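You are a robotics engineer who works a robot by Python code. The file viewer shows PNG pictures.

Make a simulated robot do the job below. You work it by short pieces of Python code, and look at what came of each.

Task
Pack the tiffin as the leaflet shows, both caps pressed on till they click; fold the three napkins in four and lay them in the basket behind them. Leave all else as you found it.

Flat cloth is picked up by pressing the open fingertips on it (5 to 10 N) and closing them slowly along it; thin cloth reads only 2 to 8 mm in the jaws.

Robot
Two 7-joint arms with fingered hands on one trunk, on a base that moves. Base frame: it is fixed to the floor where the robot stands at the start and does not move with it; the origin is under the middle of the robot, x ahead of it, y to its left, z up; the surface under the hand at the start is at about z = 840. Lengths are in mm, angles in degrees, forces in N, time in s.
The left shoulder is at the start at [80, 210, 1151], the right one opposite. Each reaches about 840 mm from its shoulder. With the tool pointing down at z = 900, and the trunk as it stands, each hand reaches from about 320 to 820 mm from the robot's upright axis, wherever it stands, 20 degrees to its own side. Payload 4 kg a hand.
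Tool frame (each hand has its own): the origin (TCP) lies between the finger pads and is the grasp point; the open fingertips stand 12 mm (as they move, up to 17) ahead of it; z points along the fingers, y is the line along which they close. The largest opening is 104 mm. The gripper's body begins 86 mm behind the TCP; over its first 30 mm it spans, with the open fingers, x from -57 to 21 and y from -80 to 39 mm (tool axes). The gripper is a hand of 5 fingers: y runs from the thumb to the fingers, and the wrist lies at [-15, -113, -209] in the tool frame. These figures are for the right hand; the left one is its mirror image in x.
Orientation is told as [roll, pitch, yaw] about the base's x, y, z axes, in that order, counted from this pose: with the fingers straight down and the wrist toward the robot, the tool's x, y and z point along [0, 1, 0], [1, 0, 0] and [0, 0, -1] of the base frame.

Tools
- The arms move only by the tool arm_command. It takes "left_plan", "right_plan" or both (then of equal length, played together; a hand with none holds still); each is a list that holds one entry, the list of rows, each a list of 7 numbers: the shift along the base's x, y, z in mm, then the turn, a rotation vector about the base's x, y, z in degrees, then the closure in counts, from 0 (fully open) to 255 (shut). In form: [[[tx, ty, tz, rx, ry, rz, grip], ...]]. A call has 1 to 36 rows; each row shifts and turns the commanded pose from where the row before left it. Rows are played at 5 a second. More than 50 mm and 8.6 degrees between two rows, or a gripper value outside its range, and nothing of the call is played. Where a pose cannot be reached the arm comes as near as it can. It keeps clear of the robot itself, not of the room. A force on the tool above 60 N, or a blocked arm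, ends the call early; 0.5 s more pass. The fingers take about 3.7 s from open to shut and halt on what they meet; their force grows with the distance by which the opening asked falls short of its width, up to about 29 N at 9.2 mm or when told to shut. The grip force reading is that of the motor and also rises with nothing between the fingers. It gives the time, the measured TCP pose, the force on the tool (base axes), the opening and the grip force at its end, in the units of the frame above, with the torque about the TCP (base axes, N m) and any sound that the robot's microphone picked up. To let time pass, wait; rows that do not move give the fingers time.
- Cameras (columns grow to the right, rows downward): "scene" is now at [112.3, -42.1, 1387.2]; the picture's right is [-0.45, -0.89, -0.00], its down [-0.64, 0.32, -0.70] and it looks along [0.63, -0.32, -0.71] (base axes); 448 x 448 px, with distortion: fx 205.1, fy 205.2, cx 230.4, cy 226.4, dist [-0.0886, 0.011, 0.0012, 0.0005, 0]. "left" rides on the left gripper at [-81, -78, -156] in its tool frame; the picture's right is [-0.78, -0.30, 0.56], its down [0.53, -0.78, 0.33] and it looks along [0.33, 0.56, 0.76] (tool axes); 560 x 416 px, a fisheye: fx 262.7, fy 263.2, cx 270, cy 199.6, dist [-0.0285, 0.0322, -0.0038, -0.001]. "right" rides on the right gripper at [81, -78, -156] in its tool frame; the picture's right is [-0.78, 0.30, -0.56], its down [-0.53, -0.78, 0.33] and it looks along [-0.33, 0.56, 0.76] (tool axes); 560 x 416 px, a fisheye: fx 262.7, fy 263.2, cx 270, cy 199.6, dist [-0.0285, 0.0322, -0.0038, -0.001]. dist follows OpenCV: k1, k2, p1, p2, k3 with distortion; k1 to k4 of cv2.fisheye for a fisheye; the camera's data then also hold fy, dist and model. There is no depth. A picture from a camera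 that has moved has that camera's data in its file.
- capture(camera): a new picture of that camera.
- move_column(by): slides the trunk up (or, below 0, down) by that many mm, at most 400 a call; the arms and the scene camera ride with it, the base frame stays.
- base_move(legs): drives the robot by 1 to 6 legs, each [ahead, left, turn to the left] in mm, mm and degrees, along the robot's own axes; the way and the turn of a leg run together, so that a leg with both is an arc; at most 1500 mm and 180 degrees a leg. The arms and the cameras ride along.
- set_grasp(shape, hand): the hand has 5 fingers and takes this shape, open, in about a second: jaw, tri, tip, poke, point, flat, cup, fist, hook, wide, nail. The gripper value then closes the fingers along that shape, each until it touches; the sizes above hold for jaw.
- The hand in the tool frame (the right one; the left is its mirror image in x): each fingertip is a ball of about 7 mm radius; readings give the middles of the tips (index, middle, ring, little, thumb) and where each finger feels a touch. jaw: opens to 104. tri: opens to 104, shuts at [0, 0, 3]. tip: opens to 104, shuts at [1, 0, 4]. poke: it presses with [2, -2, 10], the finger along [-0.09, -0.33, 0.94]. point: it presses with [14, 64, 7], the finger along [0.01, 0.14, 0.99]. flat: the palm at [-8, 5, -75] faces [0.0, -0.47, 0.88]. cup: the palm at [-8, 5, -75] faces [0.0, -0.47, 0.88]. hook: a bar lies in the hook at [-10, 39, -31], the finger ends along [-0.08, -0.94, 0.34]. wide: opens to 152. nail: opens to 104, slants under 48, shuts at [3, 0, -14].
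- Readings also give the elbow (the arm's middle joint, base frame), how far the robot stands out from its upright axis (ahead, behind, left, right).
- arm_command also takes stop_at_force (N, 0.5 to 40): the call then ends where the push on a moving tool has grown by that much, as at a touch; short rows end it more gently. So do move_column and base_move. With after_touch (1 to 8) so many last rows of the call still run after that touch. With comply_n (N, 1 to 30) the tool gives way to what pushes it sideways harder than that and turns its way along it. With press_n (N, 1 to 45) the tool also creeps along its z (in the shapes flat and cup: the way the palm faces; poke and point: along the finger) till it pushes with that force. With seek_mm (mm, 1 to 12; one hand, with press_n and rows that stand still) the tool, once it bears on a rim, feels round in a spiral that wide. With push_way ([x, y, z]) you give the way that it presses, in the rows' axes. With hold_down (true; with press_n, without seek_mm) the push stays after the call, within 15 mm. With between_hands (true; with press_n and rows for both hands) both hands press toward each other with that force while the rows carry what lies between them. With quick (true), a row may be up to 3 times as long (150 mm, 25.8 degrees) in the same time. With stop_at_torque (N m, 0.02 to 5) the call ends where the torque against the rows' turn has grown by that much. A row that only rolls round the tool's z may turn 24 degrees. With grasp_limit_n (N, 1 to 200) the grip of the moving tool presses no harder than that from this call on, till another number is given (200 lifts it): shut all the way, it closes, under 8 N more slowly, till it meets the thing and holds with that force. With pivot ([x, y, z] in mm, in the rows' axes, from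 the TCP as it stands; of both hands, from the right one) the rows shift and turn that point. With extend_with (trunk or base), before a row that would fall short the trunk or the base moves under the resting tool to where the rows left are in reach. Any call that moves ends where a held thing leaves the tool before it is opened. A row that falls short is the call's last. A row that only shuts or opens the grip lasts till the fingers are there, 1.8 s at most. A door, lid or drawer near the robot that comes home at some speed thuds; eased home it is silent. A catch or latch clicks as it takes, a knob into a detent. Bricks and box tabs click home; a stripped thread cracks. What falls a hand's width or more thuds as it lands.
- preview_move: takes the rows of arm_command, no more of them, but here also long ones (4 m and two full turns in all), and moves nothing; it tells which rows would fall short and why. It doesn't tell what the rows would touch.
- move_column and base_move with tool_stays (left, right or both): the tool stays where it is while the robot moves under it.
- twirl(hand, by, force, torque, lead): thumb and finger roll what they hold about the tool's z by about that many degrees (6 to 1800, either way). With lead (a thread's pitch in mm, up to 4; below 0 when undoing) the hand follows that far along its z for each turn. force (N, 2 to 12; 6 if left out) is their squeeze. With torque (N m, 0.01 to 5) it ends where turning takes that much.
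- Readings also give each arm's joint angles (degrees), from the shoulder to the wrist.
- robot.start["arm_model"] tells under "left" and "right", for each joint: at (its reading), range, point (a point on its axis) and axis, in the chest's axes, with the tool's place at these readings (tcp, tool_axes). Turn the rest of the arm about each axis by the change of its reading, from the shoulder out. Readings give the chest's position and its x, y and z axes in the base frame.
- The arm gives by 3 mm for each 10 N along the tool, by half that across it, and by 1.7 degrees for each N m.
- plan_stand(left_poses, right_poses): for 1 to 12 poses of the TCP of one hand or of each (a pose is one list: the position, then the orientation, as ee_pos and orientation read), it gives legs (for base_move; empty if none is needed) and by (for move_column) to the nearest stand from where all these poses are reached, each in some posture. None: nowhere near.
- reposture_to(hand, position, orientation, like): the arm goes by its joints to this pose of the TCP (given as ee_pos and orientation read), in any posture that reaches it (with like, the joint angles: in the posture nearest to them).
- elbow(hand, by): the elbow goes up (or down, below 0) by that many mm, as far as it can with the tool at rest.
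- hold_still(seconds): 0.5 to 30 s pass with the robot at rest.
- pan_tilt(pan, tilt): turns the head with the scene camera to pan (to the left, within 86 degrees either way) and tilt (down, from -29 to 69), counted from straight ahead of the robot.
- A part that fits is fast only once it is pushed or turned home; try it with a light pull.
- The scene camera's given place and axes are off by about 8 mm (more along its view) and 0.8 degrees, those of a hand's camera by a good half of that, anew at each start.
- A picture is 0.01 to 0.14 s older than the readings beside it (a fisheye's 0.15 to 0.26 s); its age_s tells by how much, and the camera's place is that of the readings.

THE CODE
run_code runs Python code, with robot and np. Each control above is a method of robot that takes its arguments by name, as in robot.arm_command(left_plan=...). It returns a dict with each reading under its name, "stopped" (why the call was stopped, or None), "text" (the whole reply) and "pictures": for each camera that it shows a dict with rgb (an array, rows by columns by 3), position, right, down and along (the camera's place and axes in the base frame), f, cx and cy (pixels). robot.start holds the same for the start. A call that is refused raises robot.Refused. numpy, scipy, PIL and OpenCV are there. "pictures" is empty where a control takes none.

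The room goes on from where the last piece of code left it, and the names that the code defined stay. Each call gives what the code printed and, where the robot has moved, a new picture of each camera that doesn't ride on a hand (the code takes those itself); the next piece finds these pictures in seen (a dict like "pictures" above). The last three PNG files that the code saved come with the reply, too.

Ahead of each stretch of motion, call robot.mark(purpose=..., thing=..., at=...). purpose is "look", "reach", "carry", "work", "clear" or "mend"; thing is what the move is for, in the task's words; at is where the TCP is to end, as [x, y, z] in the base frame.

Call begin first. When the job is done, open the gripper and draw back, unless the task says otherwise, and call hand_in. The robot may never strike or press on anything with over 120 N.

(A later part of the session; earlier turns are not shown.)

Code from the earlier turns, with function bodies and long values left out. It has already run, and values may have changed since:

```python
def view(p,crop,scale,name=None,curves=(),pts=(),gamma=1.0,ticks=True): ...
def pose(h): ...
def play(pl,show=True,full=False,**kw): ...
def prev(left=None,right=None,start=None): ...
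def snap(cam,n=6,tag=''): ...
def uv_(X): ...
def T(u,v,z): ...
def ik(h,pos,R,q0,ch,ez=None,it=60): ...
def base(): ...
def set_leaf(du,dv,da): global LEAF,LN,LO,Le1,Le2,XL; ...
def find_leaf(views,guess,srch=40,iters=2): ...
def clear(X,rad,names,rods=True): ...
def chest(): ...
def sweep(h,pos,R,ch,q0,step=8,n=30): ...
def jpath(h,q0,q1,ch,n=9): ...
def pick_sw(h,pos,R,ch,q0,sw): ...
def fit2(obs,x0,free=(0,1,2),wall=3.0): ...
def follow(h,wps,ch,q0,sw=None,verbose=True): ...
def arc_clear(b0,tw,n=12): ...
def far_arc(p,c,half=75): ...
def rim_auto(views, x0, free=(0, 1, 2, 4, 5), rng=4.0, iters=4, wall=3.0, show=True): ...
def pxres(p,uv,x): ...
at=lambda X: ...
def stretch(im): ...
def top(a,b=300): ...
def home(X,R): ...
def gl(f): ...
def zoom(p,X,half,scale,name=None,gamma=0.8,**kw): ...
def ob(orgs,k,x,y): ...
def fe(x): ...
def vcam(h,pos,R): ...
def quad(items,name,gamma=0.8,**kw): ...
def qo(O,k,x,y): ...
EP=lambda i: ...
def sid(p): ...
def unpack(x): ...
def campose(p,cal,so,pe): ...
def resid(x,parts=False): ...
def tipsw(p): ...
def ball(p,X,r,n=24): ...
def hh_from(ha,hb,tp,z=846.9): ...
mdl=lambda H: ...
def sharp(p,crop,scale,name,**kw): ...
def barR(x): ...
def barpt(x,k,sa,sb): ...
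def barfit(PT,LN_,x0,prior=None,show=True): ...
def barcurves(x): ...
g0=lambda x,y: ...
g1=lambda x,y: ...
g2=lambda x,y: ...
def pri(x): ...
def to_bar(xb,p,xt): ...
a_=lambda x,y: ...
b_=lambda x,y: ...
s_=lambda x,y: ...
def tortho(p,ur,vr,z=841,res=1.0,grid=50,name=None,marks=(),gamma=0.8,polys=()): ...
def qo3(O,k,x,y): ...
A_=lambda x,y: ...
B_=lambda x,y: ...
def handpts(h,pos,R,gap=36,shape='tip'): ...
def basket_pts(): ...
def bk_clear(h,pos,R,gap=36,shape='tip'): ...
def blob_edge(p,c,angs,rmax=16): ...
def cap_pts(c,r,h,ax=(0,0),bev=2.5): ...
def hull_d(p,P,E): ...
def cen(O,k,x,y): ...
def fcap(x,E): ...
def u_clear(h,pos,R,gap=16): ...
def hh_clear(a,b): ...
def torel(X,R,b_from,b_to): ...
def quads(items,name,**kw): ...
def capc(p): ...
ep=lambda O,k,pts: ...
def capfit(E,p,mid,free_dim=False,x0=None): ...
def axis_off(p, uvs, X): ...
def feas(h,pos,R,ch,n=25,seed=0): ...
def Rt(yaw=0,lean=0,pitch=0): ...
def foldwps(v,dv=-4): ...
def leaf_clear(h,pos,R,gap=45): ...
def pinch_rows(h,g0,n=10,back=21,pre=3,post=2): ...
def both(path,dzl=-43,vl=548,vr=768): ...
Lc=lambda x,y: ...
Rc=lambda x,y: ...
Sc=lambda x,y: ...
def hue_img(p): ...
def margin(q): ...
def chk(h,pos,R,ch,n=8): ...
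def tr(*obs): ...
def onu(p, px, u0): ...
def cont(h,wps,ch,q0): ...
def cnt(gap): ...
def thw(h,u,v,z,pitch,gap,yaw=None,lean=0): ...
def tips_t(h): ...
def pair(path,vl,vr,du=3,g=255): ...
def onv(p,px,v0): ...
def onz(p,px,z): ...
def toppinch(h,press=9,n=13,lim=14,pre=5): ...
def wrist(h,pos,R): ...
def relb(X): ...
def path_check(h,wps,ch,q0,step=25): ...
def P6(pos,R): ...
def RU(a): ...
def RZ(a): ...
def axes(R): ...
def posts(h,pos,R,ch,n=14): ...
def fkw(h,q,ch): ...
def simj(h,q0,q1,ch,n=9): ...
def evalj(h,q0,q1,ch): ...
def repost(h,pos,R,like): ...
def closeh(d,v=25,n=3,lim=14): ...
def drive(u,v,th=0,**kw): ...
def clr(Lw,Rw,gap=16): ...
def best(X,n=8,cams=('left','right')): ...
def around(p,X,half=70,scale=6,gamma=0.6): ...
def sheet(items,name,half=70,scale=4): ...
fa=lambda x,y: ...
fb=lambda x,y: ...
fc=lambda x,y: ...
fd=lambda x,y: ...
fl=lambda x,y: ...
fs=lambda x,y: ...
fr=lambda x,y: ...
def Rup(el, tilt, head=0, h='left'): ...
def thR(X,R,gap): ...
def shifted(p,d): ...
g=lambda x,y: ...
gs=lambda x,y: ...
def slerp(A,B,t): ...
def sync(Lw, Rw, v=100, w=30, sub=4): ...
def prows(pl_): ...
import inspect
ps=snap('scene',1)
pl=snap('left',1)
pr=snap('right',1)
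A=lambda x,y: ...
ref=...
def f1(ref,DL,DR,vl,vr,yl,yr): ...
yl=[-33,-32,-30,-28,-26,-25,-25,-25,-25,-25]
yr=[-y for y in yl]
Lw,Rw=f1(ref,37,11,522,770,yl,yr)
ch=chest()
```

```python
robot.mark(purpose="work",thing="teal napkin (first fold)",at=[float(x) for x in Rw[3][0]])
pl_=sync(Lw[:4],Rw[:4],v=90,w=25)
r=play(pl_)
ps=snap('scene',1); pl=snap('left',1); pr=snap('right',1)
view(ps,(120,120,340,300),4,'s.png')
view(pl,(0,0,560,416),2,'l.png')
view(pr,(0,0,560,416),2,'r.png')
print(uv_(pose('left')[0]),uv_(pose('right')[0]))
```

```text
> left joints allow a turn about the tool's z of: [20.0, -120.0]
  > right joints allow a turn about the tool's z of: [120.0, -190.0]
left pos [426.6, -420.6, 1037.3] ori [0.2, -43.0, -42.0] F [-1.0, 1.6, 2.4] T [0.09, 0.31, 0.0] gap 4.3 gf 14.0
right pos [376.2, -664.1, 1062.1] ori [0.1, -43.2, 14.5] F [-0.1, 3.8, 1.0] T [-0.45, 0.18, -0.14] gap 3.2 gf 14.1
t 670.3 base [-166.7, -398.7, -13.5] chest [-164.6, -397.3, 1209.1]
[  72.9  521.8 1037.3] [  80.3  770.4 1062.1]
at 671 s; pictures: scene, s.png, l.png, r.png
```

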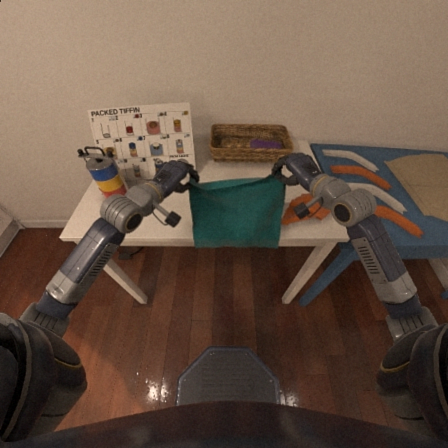

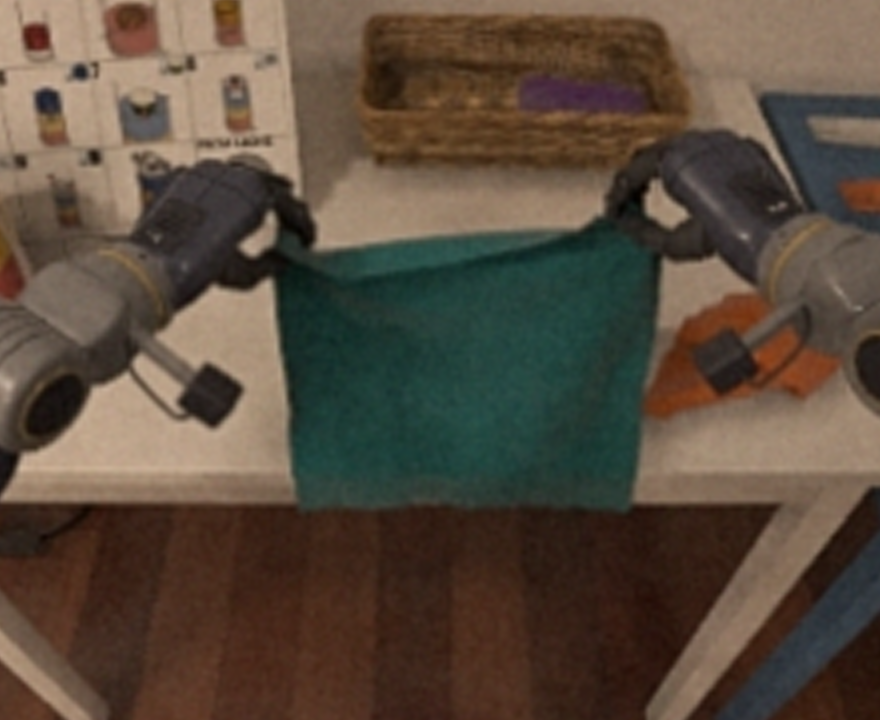

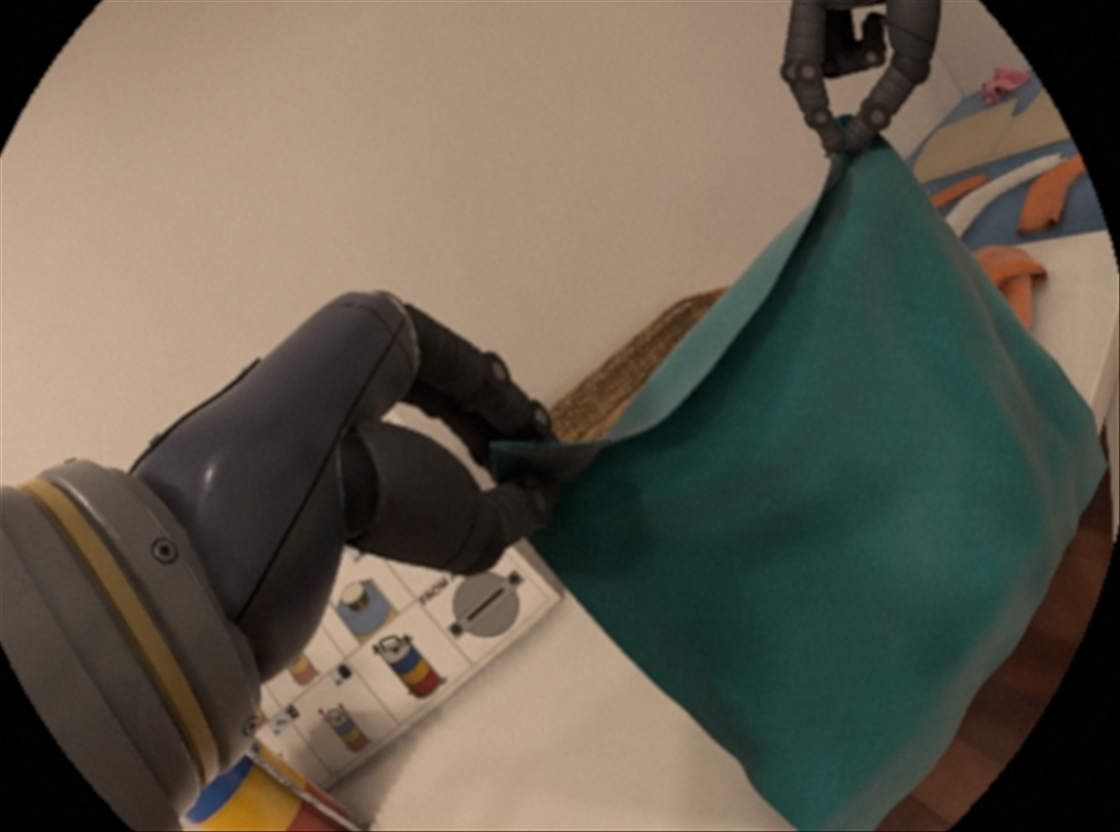

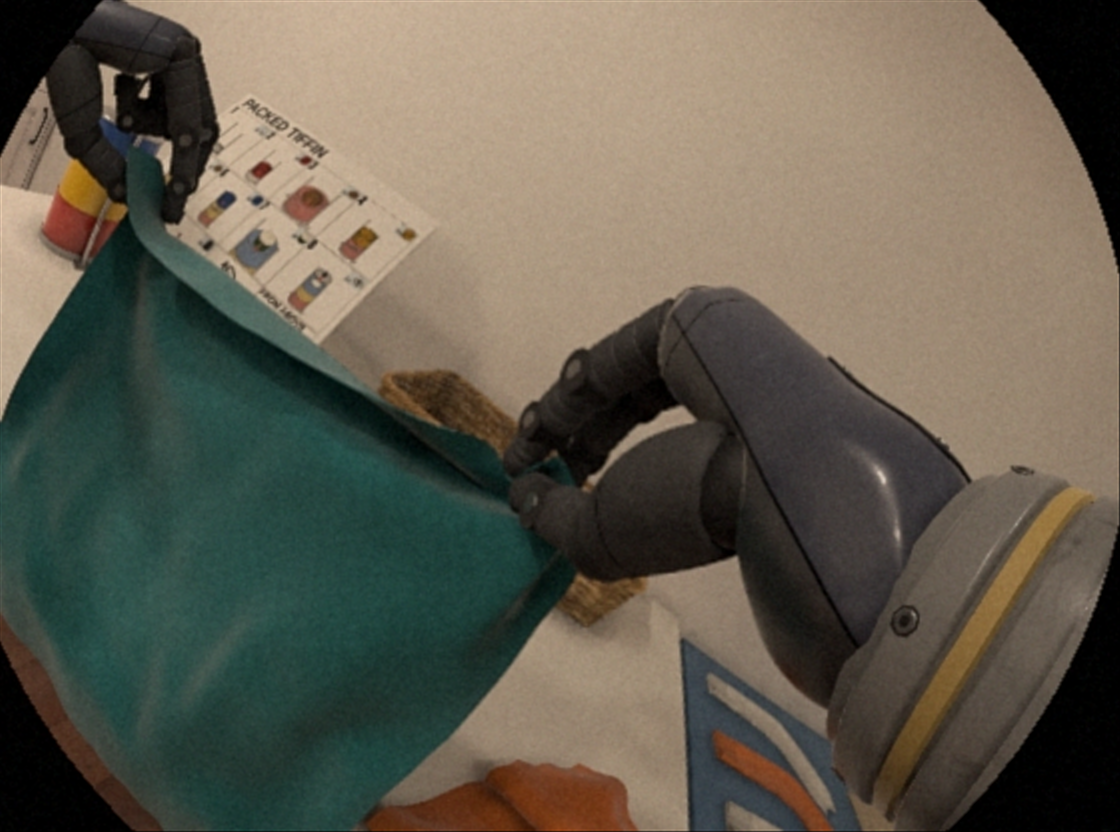

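```python
print(tr((ps,(120+631/4,120+510/4)),(pl,A(1107,467))))
for px in[(195,247.5),(236,247),(277.8,247.5)]:
    print([np.round(onz(ps,px,z)) for z in (800,815,830)])
print(np.round(onz(ps,(120+292/4,120+472/4),841)),np.round(onz(ps,(120+640/4,120+472/4),841)))
print(np.round(onz(ps,(120+650/4,120+412/4),850)))
```

```text
(array([  2. , 815.6, 785.8]), [array([-0.2,  0.7]), array([-1.2, -1.3])])
[array([ -8., 509., 800.]), array([-17., 512., 815.]), array([-26., 515., 830.])]
[array([ -3., 659., 800.]), array([-13., 658., 815.]), array([-22., 658., 830.])]
[array([ -4., 813., 800.]), array([-13., 809., 815.]), array([-22., 804., 830.])]
[  6. 506. 841.] [ 11. 814. 841.]
[ 72. 831. 850.]
at 671 s; pictures: none, as the robot has not moved
```

```python
Lw,Rw=f1(ref,31,6,520,768,yl,yr)
robot.mark(purpose="work",thing="teal napkin (first fold)",at=[float(x) for x in Rw[5][0]])
pl_=sync(Lw[4:6],Rw[4:6],v=70,w=25)
r=play(pl_)
ps=snap('scene',1); pl=snap('left',1); pr=snap('right',1)
view(ps,(120,120,340,300),4,'s.png')
view(pl,(0,0,560,416),2,'l.png')
view(pr,(0,0,560,416),2,'r.png')
print(uv_(pose('left')[0]),uv_(pose('right')[0]))
```

```text
> left joints allow a turn about the tool's z of: [10.0, -210.0]
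  > right joints allow a turn about the tool's z of: [210.0, -10.0]
left pos [481.4, -432.5, 990.1] ori [0.0, -38.4, -38.3] F [-2.0, 2.8, 1.4] T [-0.13, 0.2, -0.03] gap 4.3 gf 14.2
right pos [430.6, -674.1, 1014.3] ori [-0.4, -38.1, 11.7] F [-0.4, 1.9, 1.1] T [-0.3, 0.22, 0.3] gap 3.1 gf 14.1
t 672.6 base [-166.7, -398.8, -13.5] chest [-164.1, -397.4, 1208.9]
[129.  520.7 990.1] [ 135.5  767.5 1014.3]
at 673 s; pictures: scene, s.png, l.png, r.png
```

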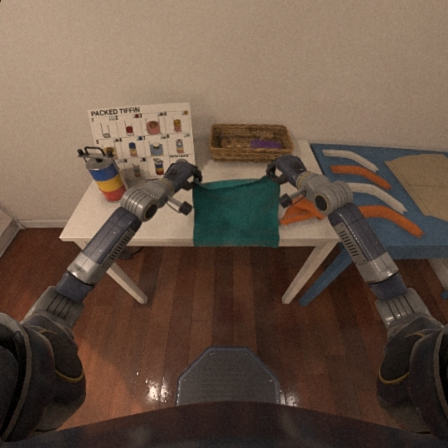

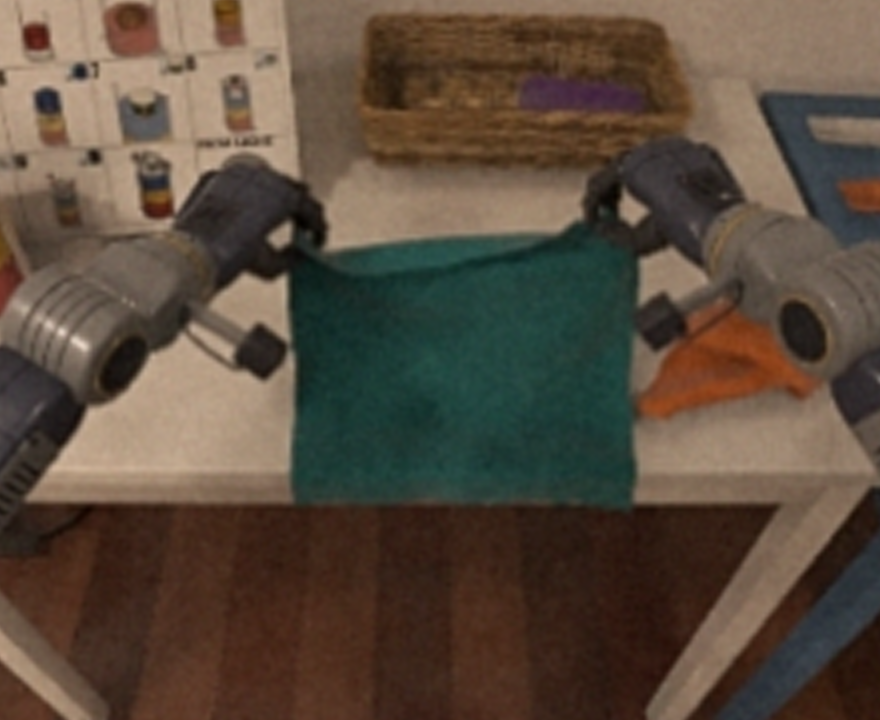

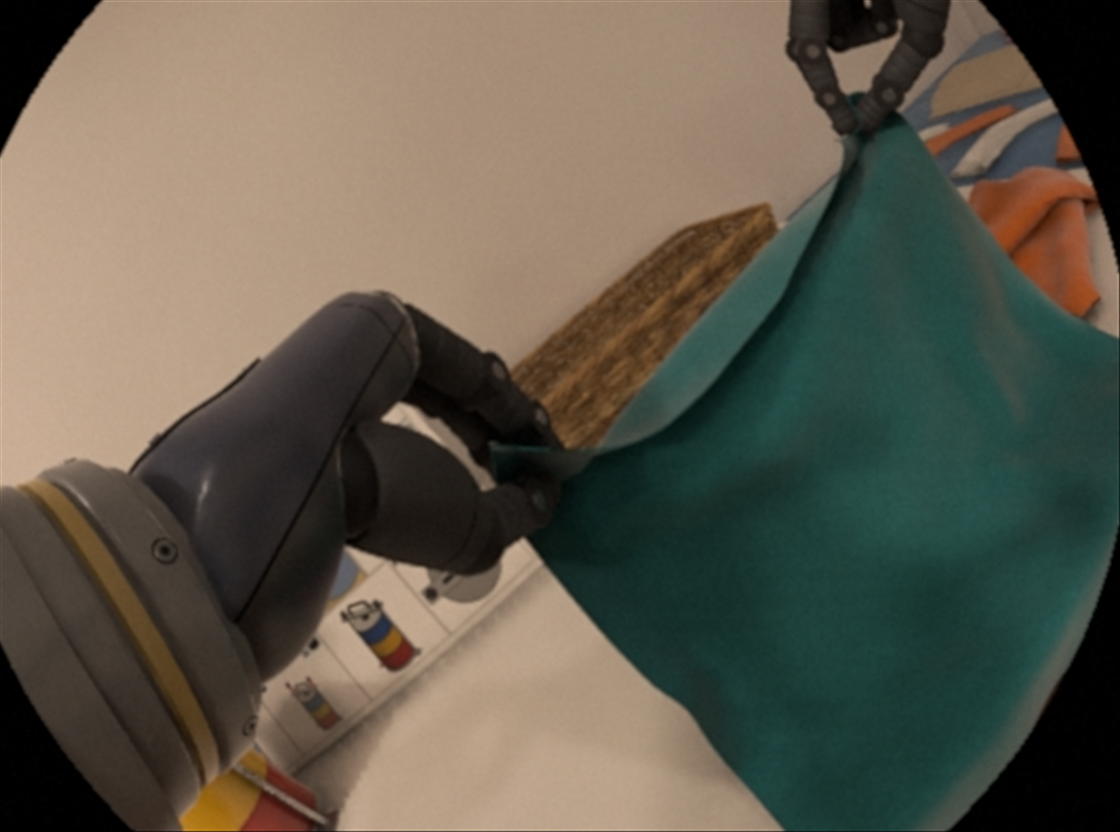

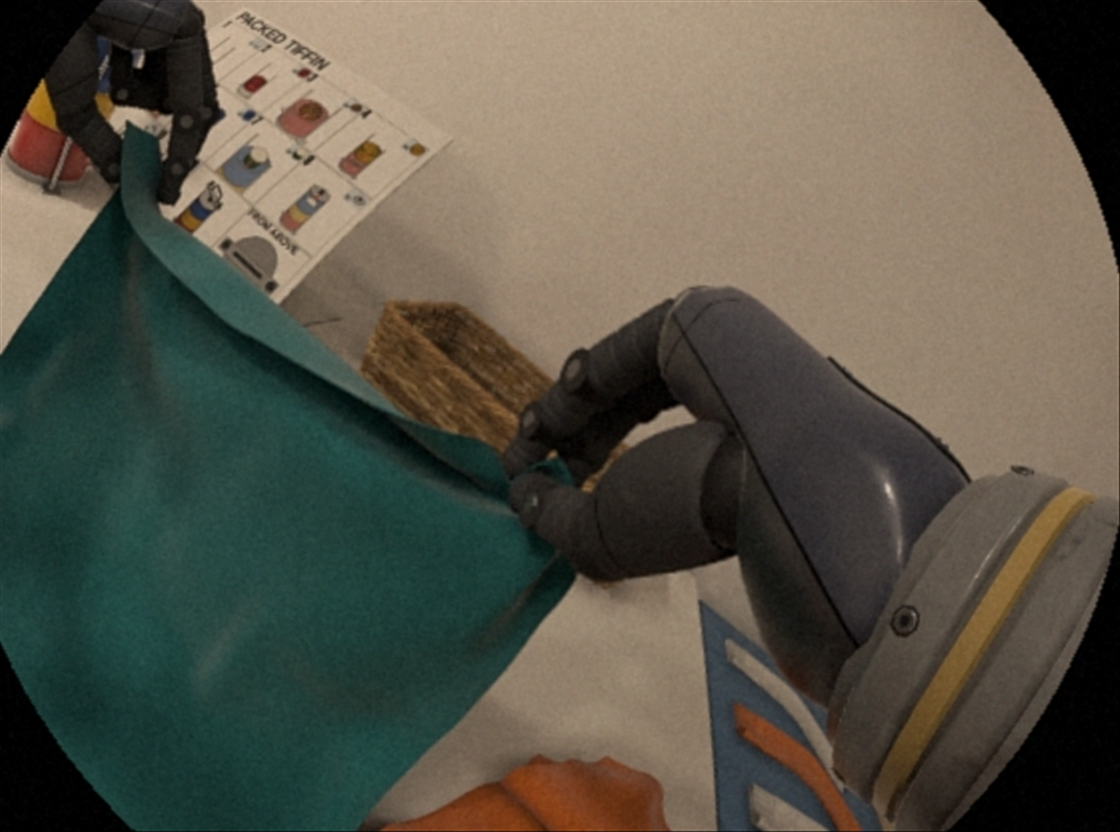

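```python
Lw,Rw=f1(ref,28,4,522,771,yl,yr)
robot.mark(purpose="work",thing="teal napkin (first fold)",at=[float(x) for x in Rw[7][0]])
pl_=sync(Lw[6:8],Rw[6:8],v=70,w=25)
r=play(pl_)
ps=snap('scene',1); pl=snap('left',1); pr=snap('right',1)
view(ps,(160,160,320,280),6,'s.png')
view(pl,(0,0,560,416),2,'l.png')
view(pr,(0,0,560,416),2,'r.png')
print(uv_(pose('left')[0]),uv_(pose('right')[0]))
```

```text
> left joints allow a turn about the tool's z of: [150.0, -190.0]
  > right joints allow a turn about the tool's z of: [150.0, -60.0]
left pos [421.6, -419.1, 915.9] ori [0.1, -41.4, -38.3] F [-1.1, 1.9, 2.2] T [0.22, 0.22, -0.18] gap 4.3 gf 14.1
right pos [350.8, -659.1, 935.4] ori [0.1, -41.6, 11.7] F [0.6, 1.7, 1.9] T [-0.14, 0.37, 0.41] gap 3.1 gf 13.7
t 675.5 base [-166.7, -398.8, -13.5] chest [-164.9, -397.3, 1209.6]
[ 67.7 521.5 915.9] [ 54.4 771.4 935.4]
at 675 s; pictures: scene, s.png, l.png, r.png
```

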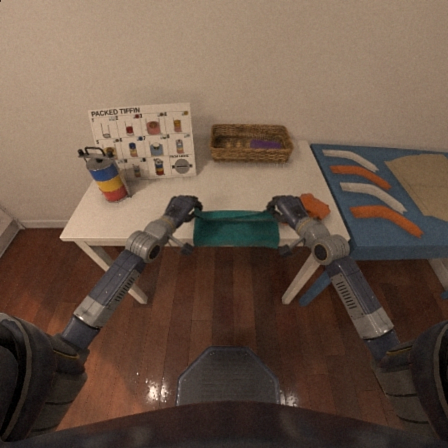

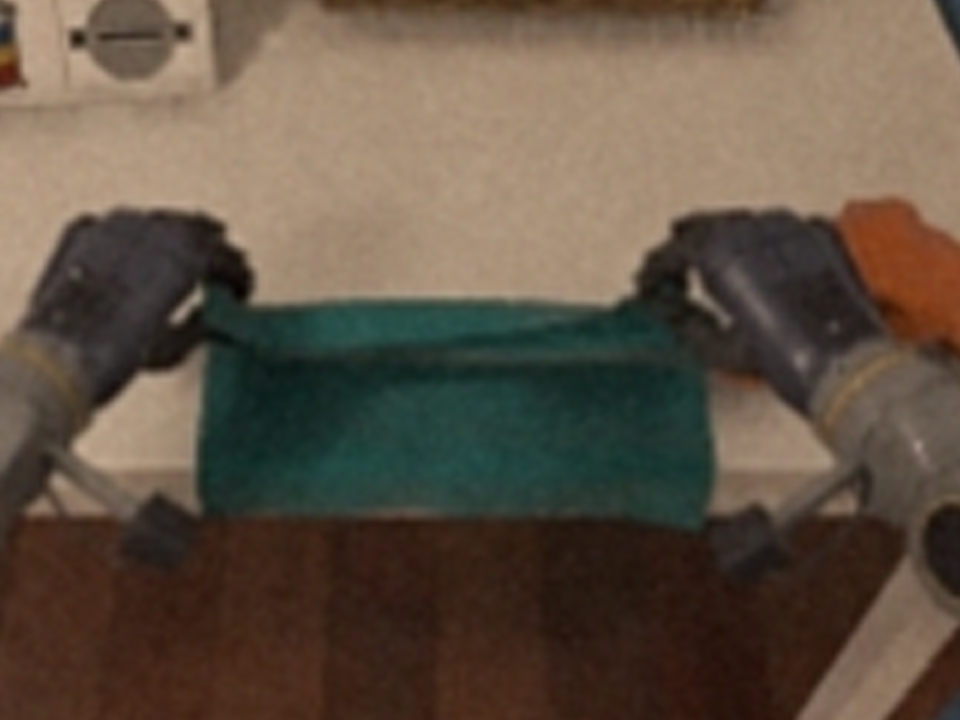

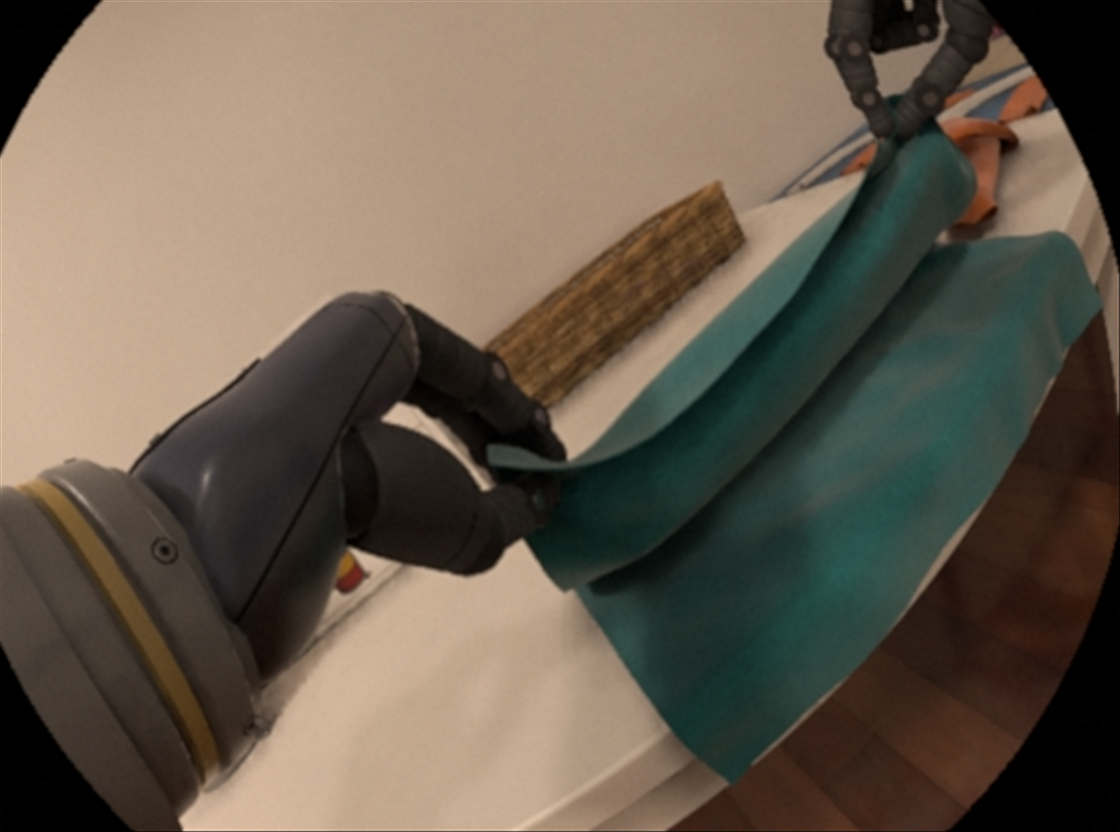

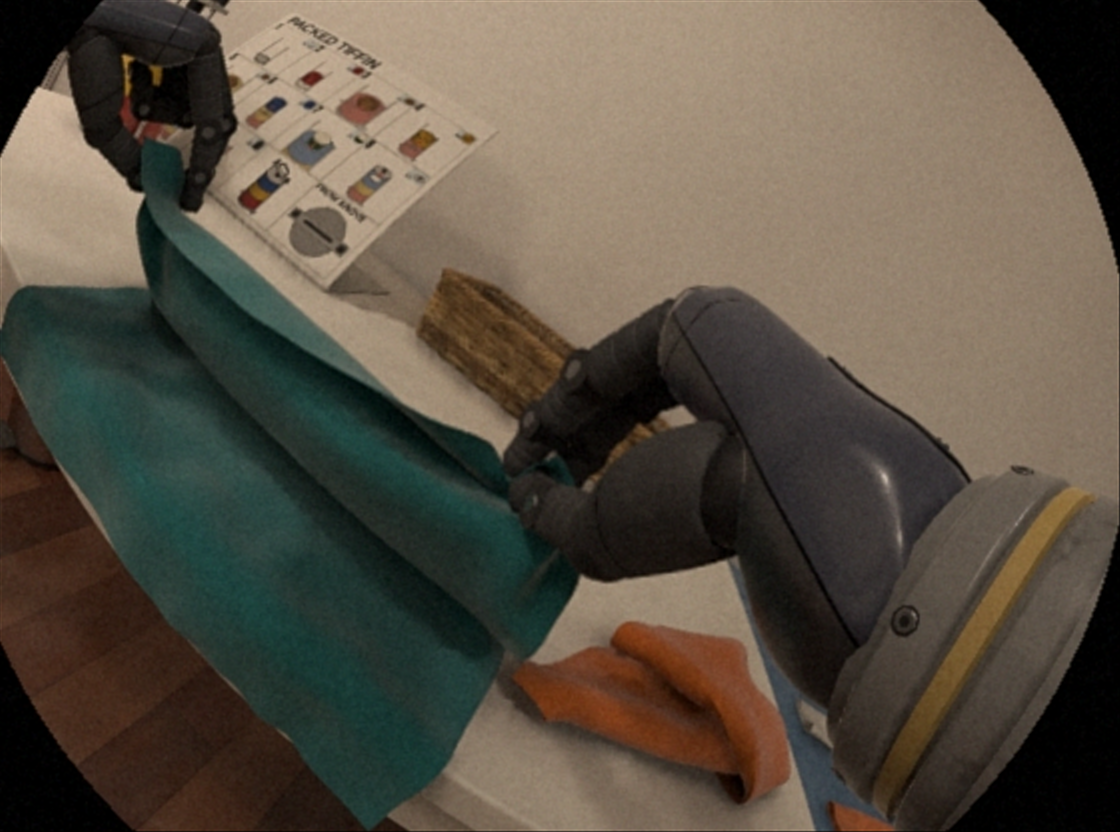

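```python
S6=lambda x,y:(160+x/6,160+y/6)
print('L hem',tr((pl,A(733,784)),(pr,A(-3,350)),(ps,S6(205,515))))
print('L hem',tr((pl,A(733,784)),(ps,S6(205,515))))
print('R hem',tr((pl,A(1102,305)),(pr,A(368,830)),(ps,S6(700,528))))
print('L tip',tr((pl,A(488,447)),(pr,A(143,139))))
print(tips_t('left')[[0,1,4]],tips_t('right')[[0,1,4]])
print('left side',[np.round(onz(pl,A(*p),842)) for p in [(575,592),(620,660),(668,727)]])
print('left side r',[np.round(onz(pr,A(*p),842)) for p in [(148,288),(90,286),(25,286)]])
print('right side',[np.round(onz(pr,A(*p),843)) for p in [(505,650),(480,705),(445,770)]])
print('right side l',[np.round(onz(pl,A(*p),843)) for p in [(935,243),(1000,238),(1060,232)]])
view(pl,(400,20,520,140),8,'l.png',gamma=0.7)
view(pr,(230,180,330,350),6,'r.png',gamma=0.7)
```

```text
L hem (array([ -5. , 505.8, 802.9]), [array([-1.5, -2.1]), array([-0.,  0.]), array([-0.1,  0.6])])
L hem (array([  1.6, 504.1, 792.2]), [array([-1.7, -1.6]), array([0. , 0.5])])
R hem (array([ -7.1, 810.1, 797.1]), [array([-1. , -0.6]), array([-0.3, -1.8]), array([0.3, 0.7])])
L tip (array([ 32.1, 520.1, 943.8]), [array([2.3, 2.2]), array([ 1. , -1.6])])
[[ 73.3 532.6 918.9]
 [ 76.4 515.2 919.1]
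 [ 64.8 521.  914.7]] [[ 56.7 759.5 937.7]
 [ 63.6 778.7 936.6]
 [ 52.6 770.6 932.5]]
left side [array([113., 500., 842.]), array([ 48., 502., 842.]), array([  3., 504., 842.])]
left side r [array([102., 497., 842.]), array([ 53., 499., 842.]), array([  5., 502., 842.])]
right side [array([ 97., 814., 843.]), array([ 51., 815., 843.]), array([  8., 814., 843.])]
right side l [array([104., 816., 843.]), array([ 49., 811., 843.]), array([  6., 810., 843.])]
at 675 s; pictures: l.png, r.png
```

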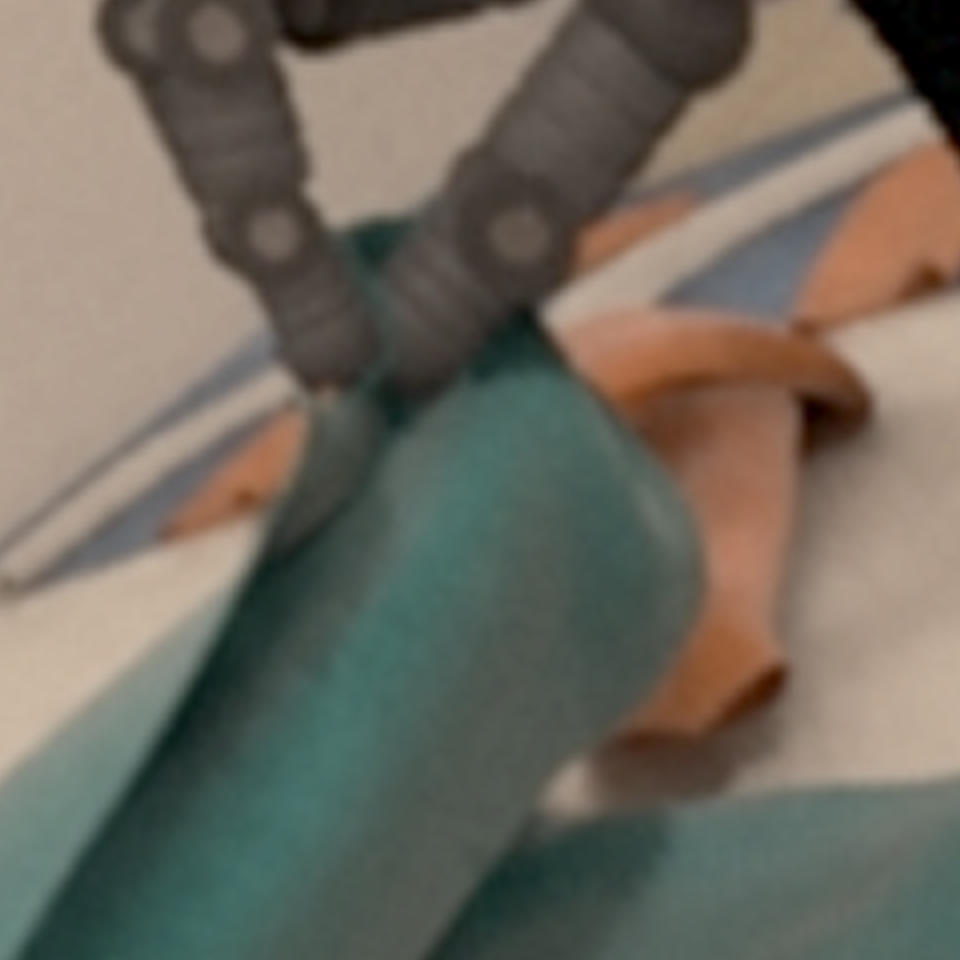

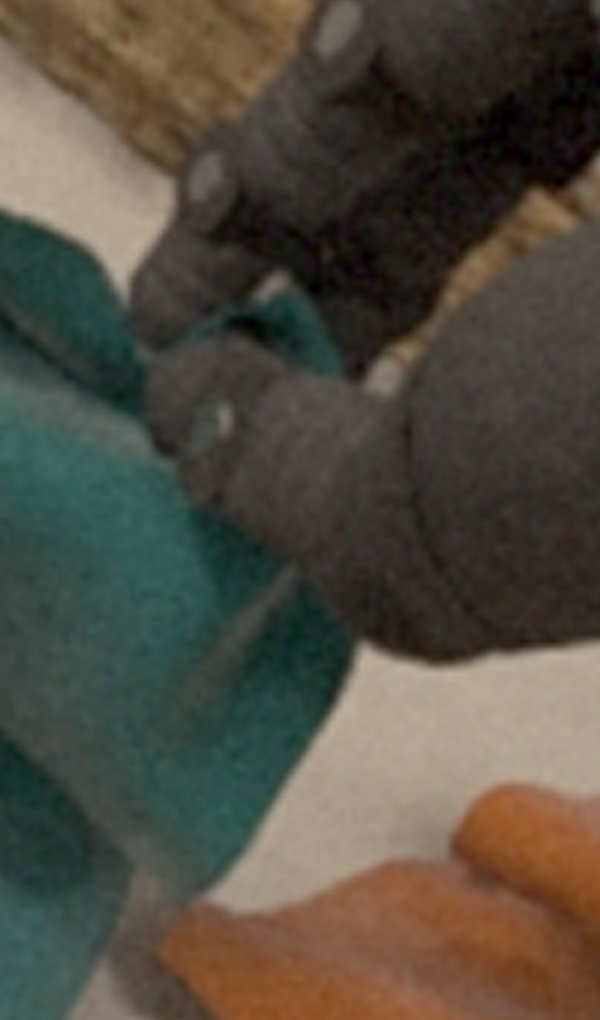

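```python
Lw=[(T(52,522,917),Rt(-25,0,44),255),(T(12,522,878),Rt(-25,0,52),255),(T(0,522,854),Rt(-25,0,57),255)]
Rw=[(T(39,771,935),Rt(25,0,44),255),(T(-10,771,885),Rt(25,0,52),255),(T(-26,771,853),Rt(25,0,57),255)]
r=prev(left=Lw,right=Rw)
assert r['text'].startswith('every row')
robot.mark(purpose="work",thing="teal napkin (first fold)",at=[float(x) for x in Rw[-1][0]])
r=play(sync(Lw,Rw,v=55,w=20))
ps=snap('scene',1); pl=snap('left',1); pr=snap('right',1)
view(ps,(160,160,320,280),6,'s.png')
view(pl,(0,0,560,416),2,'l.png')
view(pr,(0,0,560,416),2,'r.png')
print(uv_(pose('left')[0]),uv_(pose('right')[0]))
```

```text
every row is in reach
left fingertips at the last pose, as now bent (base frame): [[357.0, -415.0, 859.0], [365.0, -400.0, 858.0], [326.0, -348.0, 886.0], [331.0, -337.0, 888.0], [354.0, -404.0, 852.0]]
right fingertips at the last pose, as now bent (base frame): [[277.0, -630.0, 858.0], [280.0, -649.0, 856.0], [221.0, -677.0, 886.0], [219.0, -689.0, 888.0], [271.0, -638.0, 850.0]]
  > left joints allow a turn about the tool's z of: [150.0, -10.0]
  > right joints allow a turn about the tool's z of: [40.0, -140.0]
left pos [355.4, -403.8, 854.1] ori [0.3, -56.8, -38.5] F [-0.5, 3.5, 4.3] T [0.24, 0.44, -0.26] gap 4.3 gf 13.6
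right pos [272.3, -639.6, 853.7] ori [0.3, -57.4, 11.4] F [0.2, 3.7, 1.9] T [-0.07, 0.34, -0.03] gap 2.9 gf 13.5
t 678.9 base [-166.7, -398.8, -13.5] chest [-165.7, -397.1, 1208.7]
[ -0.3 522.  854.1] [-26.4 770.6 853.7]
at 679 s; pictures: scene, s.png, l.png, r.png
```

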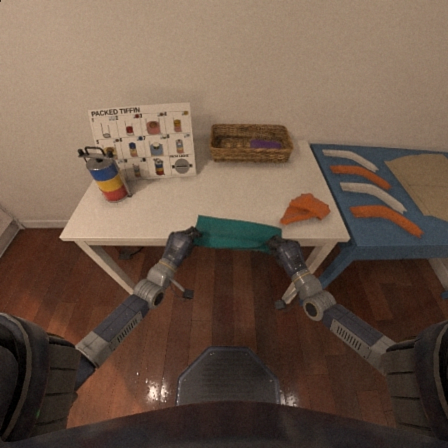

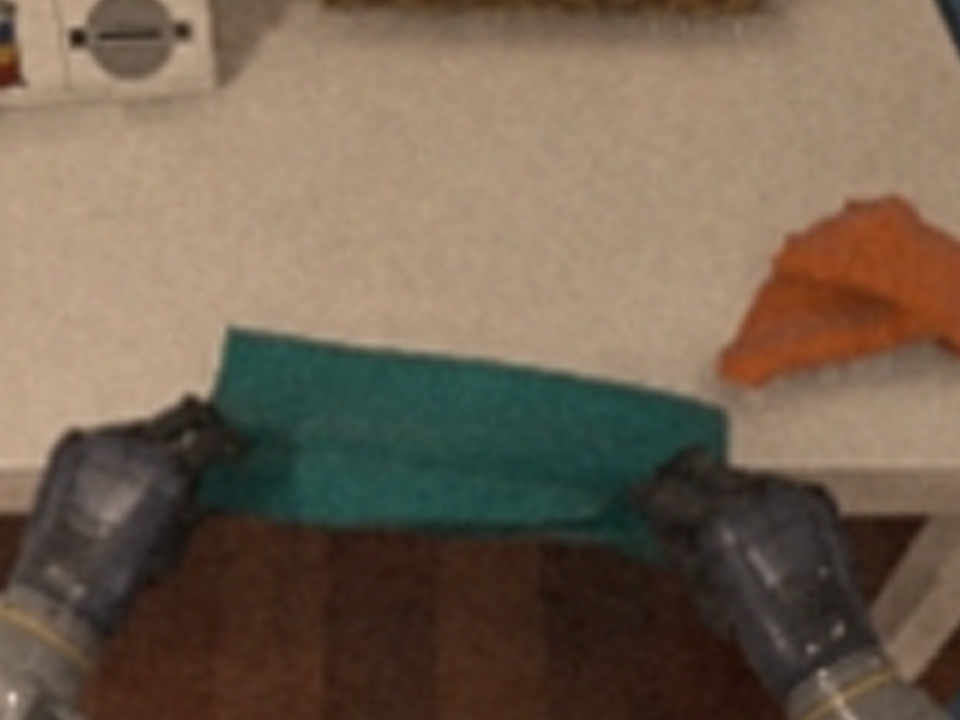

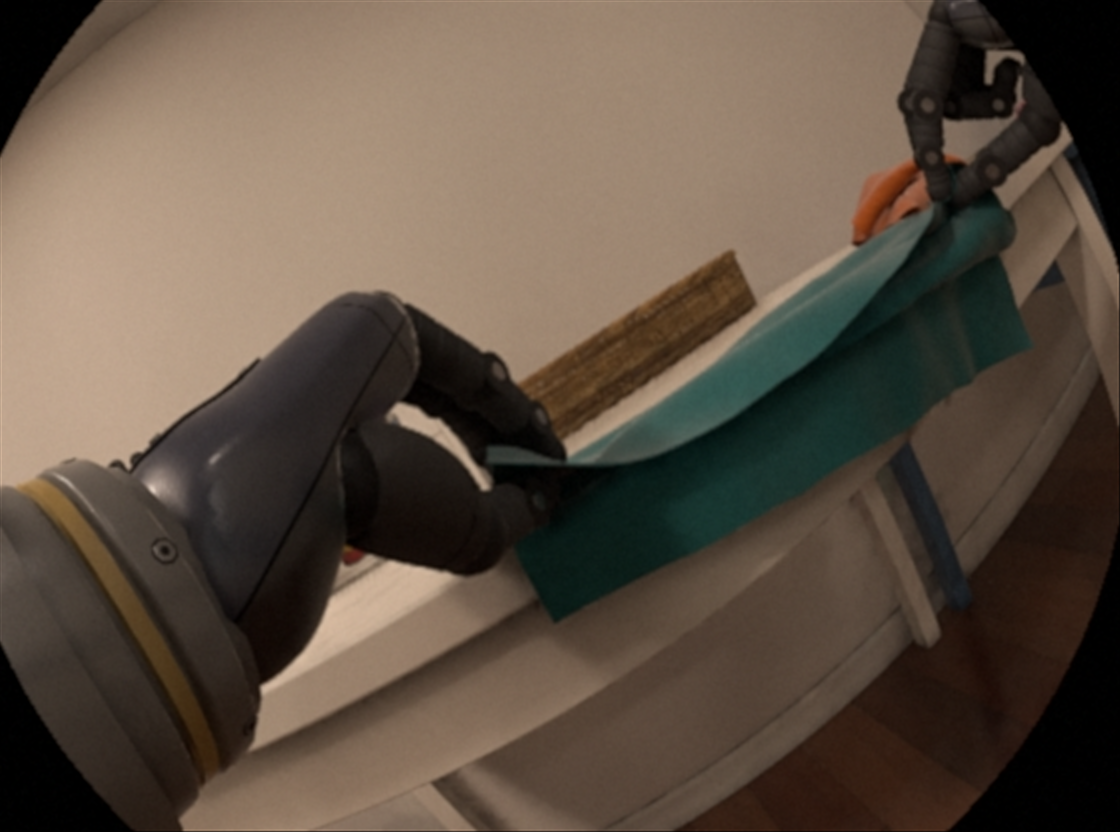

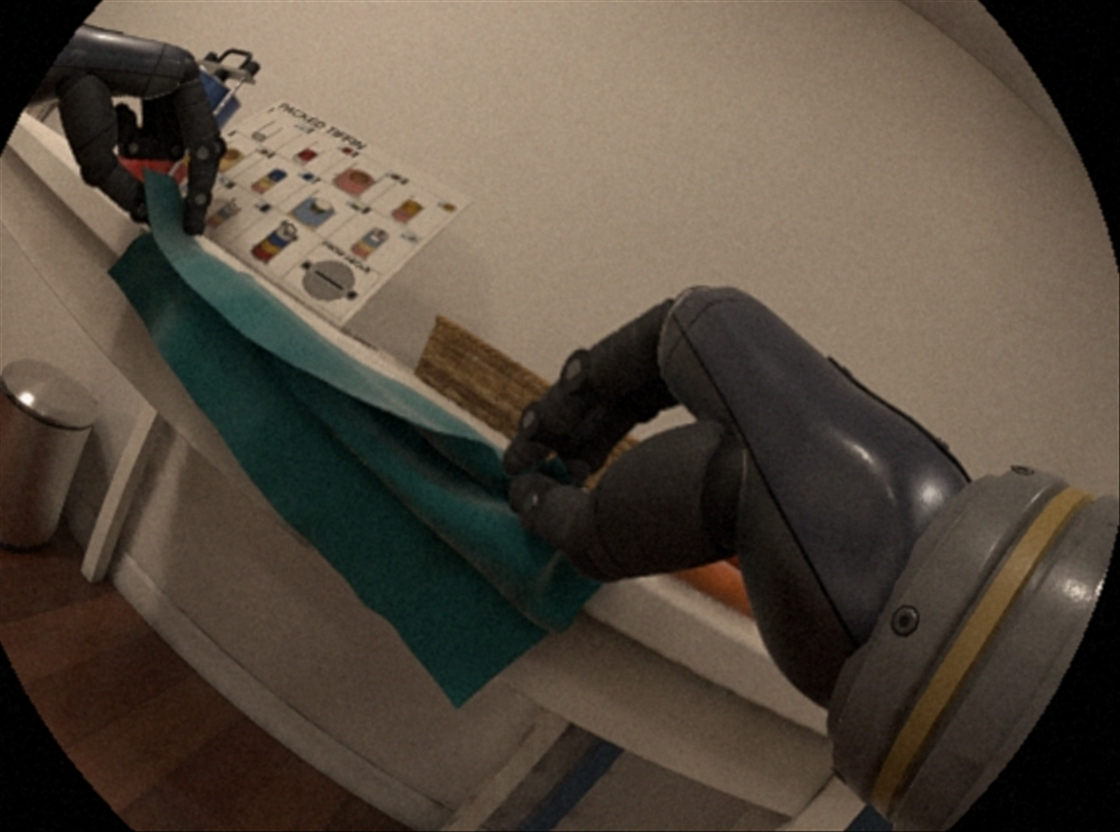

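```python
print('L hem',tr((pl,A(556,622)),(pr,A(107,272))))
print('R hem',tr((pl,A(1032,346)),(pr,A(458,710))))
print('L tip',tr((pl,A(488,447)),(pr,A(146,170))))
print('fold',[np.round(onz(ps,S6(*p),850)) for p in [(229,327),(350,345),(480,362),(600,382),(725,410)]])
print('R bulge',tr((pl,A(1000,250)),(pr,A(560,630))))
view(pl,(420,60,540,200),7,'l.png',gamma=0.7)
view(pr,(210,200,330,370),6,'r.png',gamma=0.6)
```

```text
L hem (array([-11.1, 501.3, 809.1]), [array([-0.8, -1.3]), array([-0.7,  0.7])])
R hem (array([ -5.1, 797. , 749.4]), [array([-0.2, -0.2]), array([-0.2,  0.3])])
L tip (array([-37.1, 517.5, 873. ]), [array([0.9, 1.3]), array([ 0.5, -0.8])])
fold [array([107., 515., 850.]), array([ 93., 592., 850.]), array([ 81., 673., 850.]), array([ 66., 746., 850.]), array([ 46., 821., 850.])]
R bulge (array([ -4.5, 811.9, 807.1]), [array([-0.7, -0.9]), array([-0.9,  1.3])])
at 679 s; pictures: l.png, r.png
```

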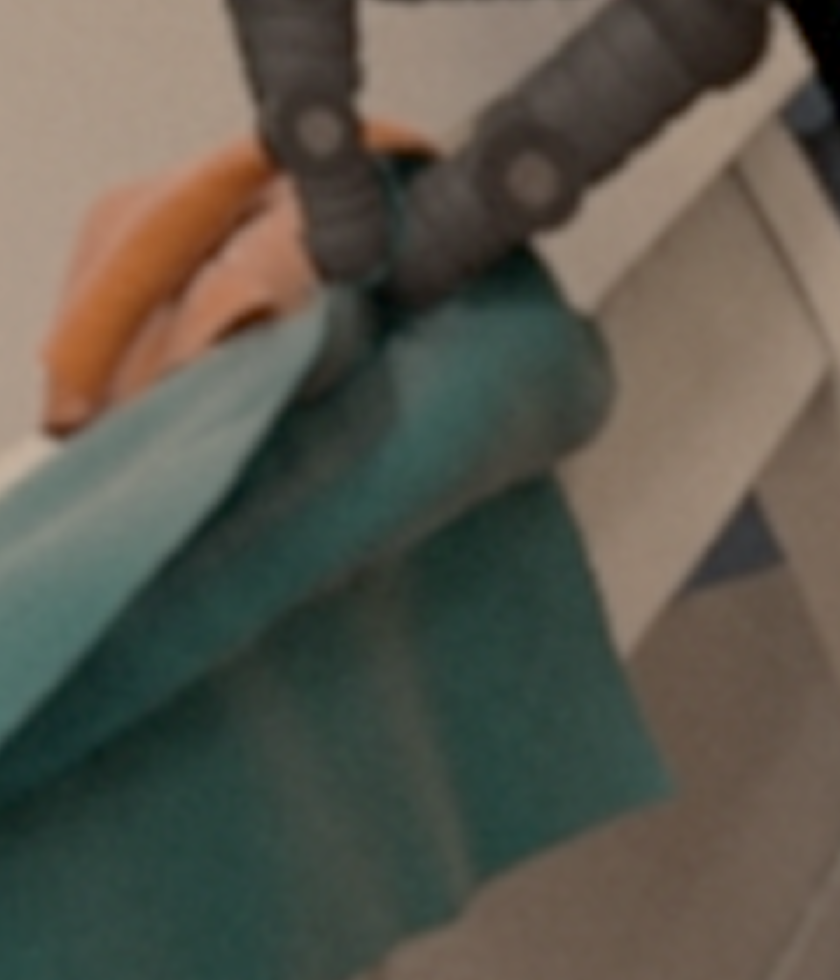

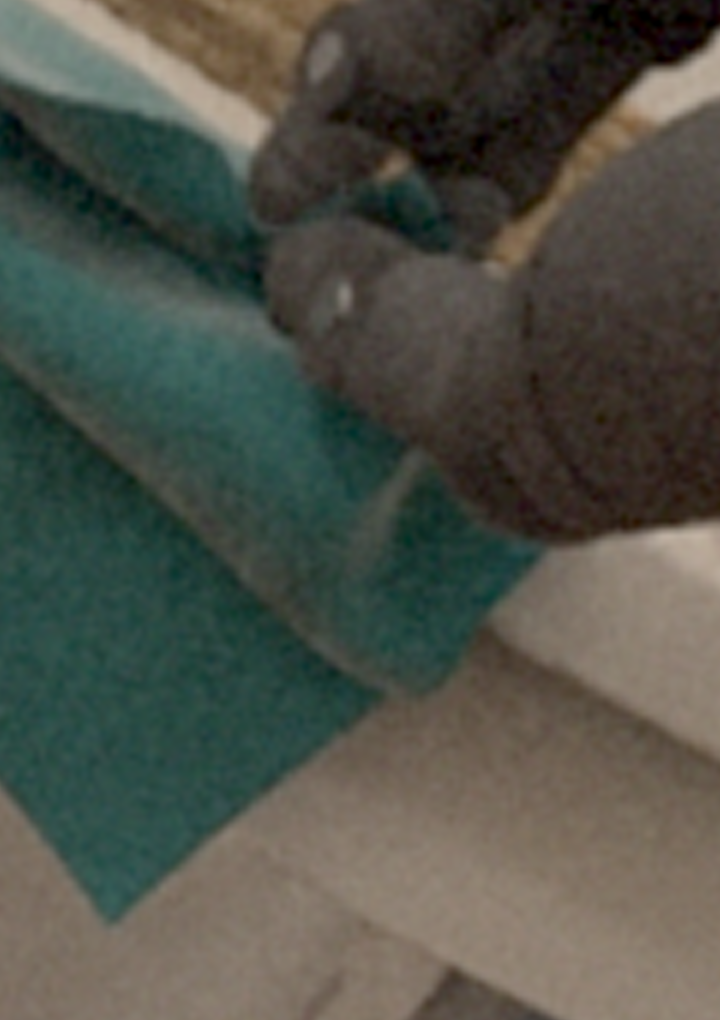

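```python
def W2(rows,vl=522,vr=771,yl=-25,yr=25):
    return [(T(a,vl,b),Rt(yl,0,p),255) for a,b,c,d,p in rows],[(T(c,vr,d),Rt(yr,0,p),255) for a,b,c,d,p in rows]
Lw,Rw=W2([(28,888,10,900,52),(78,960,72,982,45),(138,1033,148,1063,40),(143,992,152,1017,38)])
r=prev(left=Lw,right=Rw)
assert r['text'].startswith('every row')
robot.mark(purpose="mend",thing="teal napkin (first fold slid askew)",at=[float(x) for x in Rw[-1][0]])
r=play(sync(Lw[:3],Rw[:3],v=90,w=20))
ps=snap('scene',1); pl=snap('left',1); pr=snap('right',1)
view(ps,(160,160,320,280),6,'s.png')
view(pl,(0,0,560,416),2,'l.png')
view(pr,(0,0,560,416),2,'r.png')
print(uv_(pose('left')[0]),uv_(pose('right')[0]))
```

```text
every row is in reach
left fingertips at the last pose, as now bent (base frame): [[498.0, -450.0, 994.0], [506.0, -434.0, 994.0], [476.0, -390.0, 1040.0], [481.0, -379.0, 1043.0], [493.0, -437.0, 990.0]]
right fingertips at the last pose, as now bent (base frame): [[452.0, -671.0, 1019.0], [454.0, -689.0, 1018.0], [409.0, -716.0, 1067.0], [407.0, -727.0, 1070.0], [444.0, -680.0, 1014.0]]
  > left joints allow a turn about the tool's z of: [10.0, -210.0]
  > right joints allow a turn about the tool's z of: [210.0, -170.0]
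left pos [490.8, -436.5, 1032.7] ori [-0.4, -40.3, -38.2] F [-1.4, 2.3, 1.7] T [-0.17, 0.23, -0.31] gap 4.3 gf 14.5
right pos [442.1, -680.7, 1062.8] ori [-0.2, -40.0, 11.9] F [-0.6, 4.7, -0.6] T [-0.29, -0.1, -0.17] gap 2.9 gf 13.7
t 683.1 base [-166.7, -398.7, -13.5] chest [-163.9, -397.5, 1209.3]
[ 139.   522.4 1032.7] [ 148.3  771.2 1062.8]
at 684 s; pictures: scene, s.png, l.png, r.png
```

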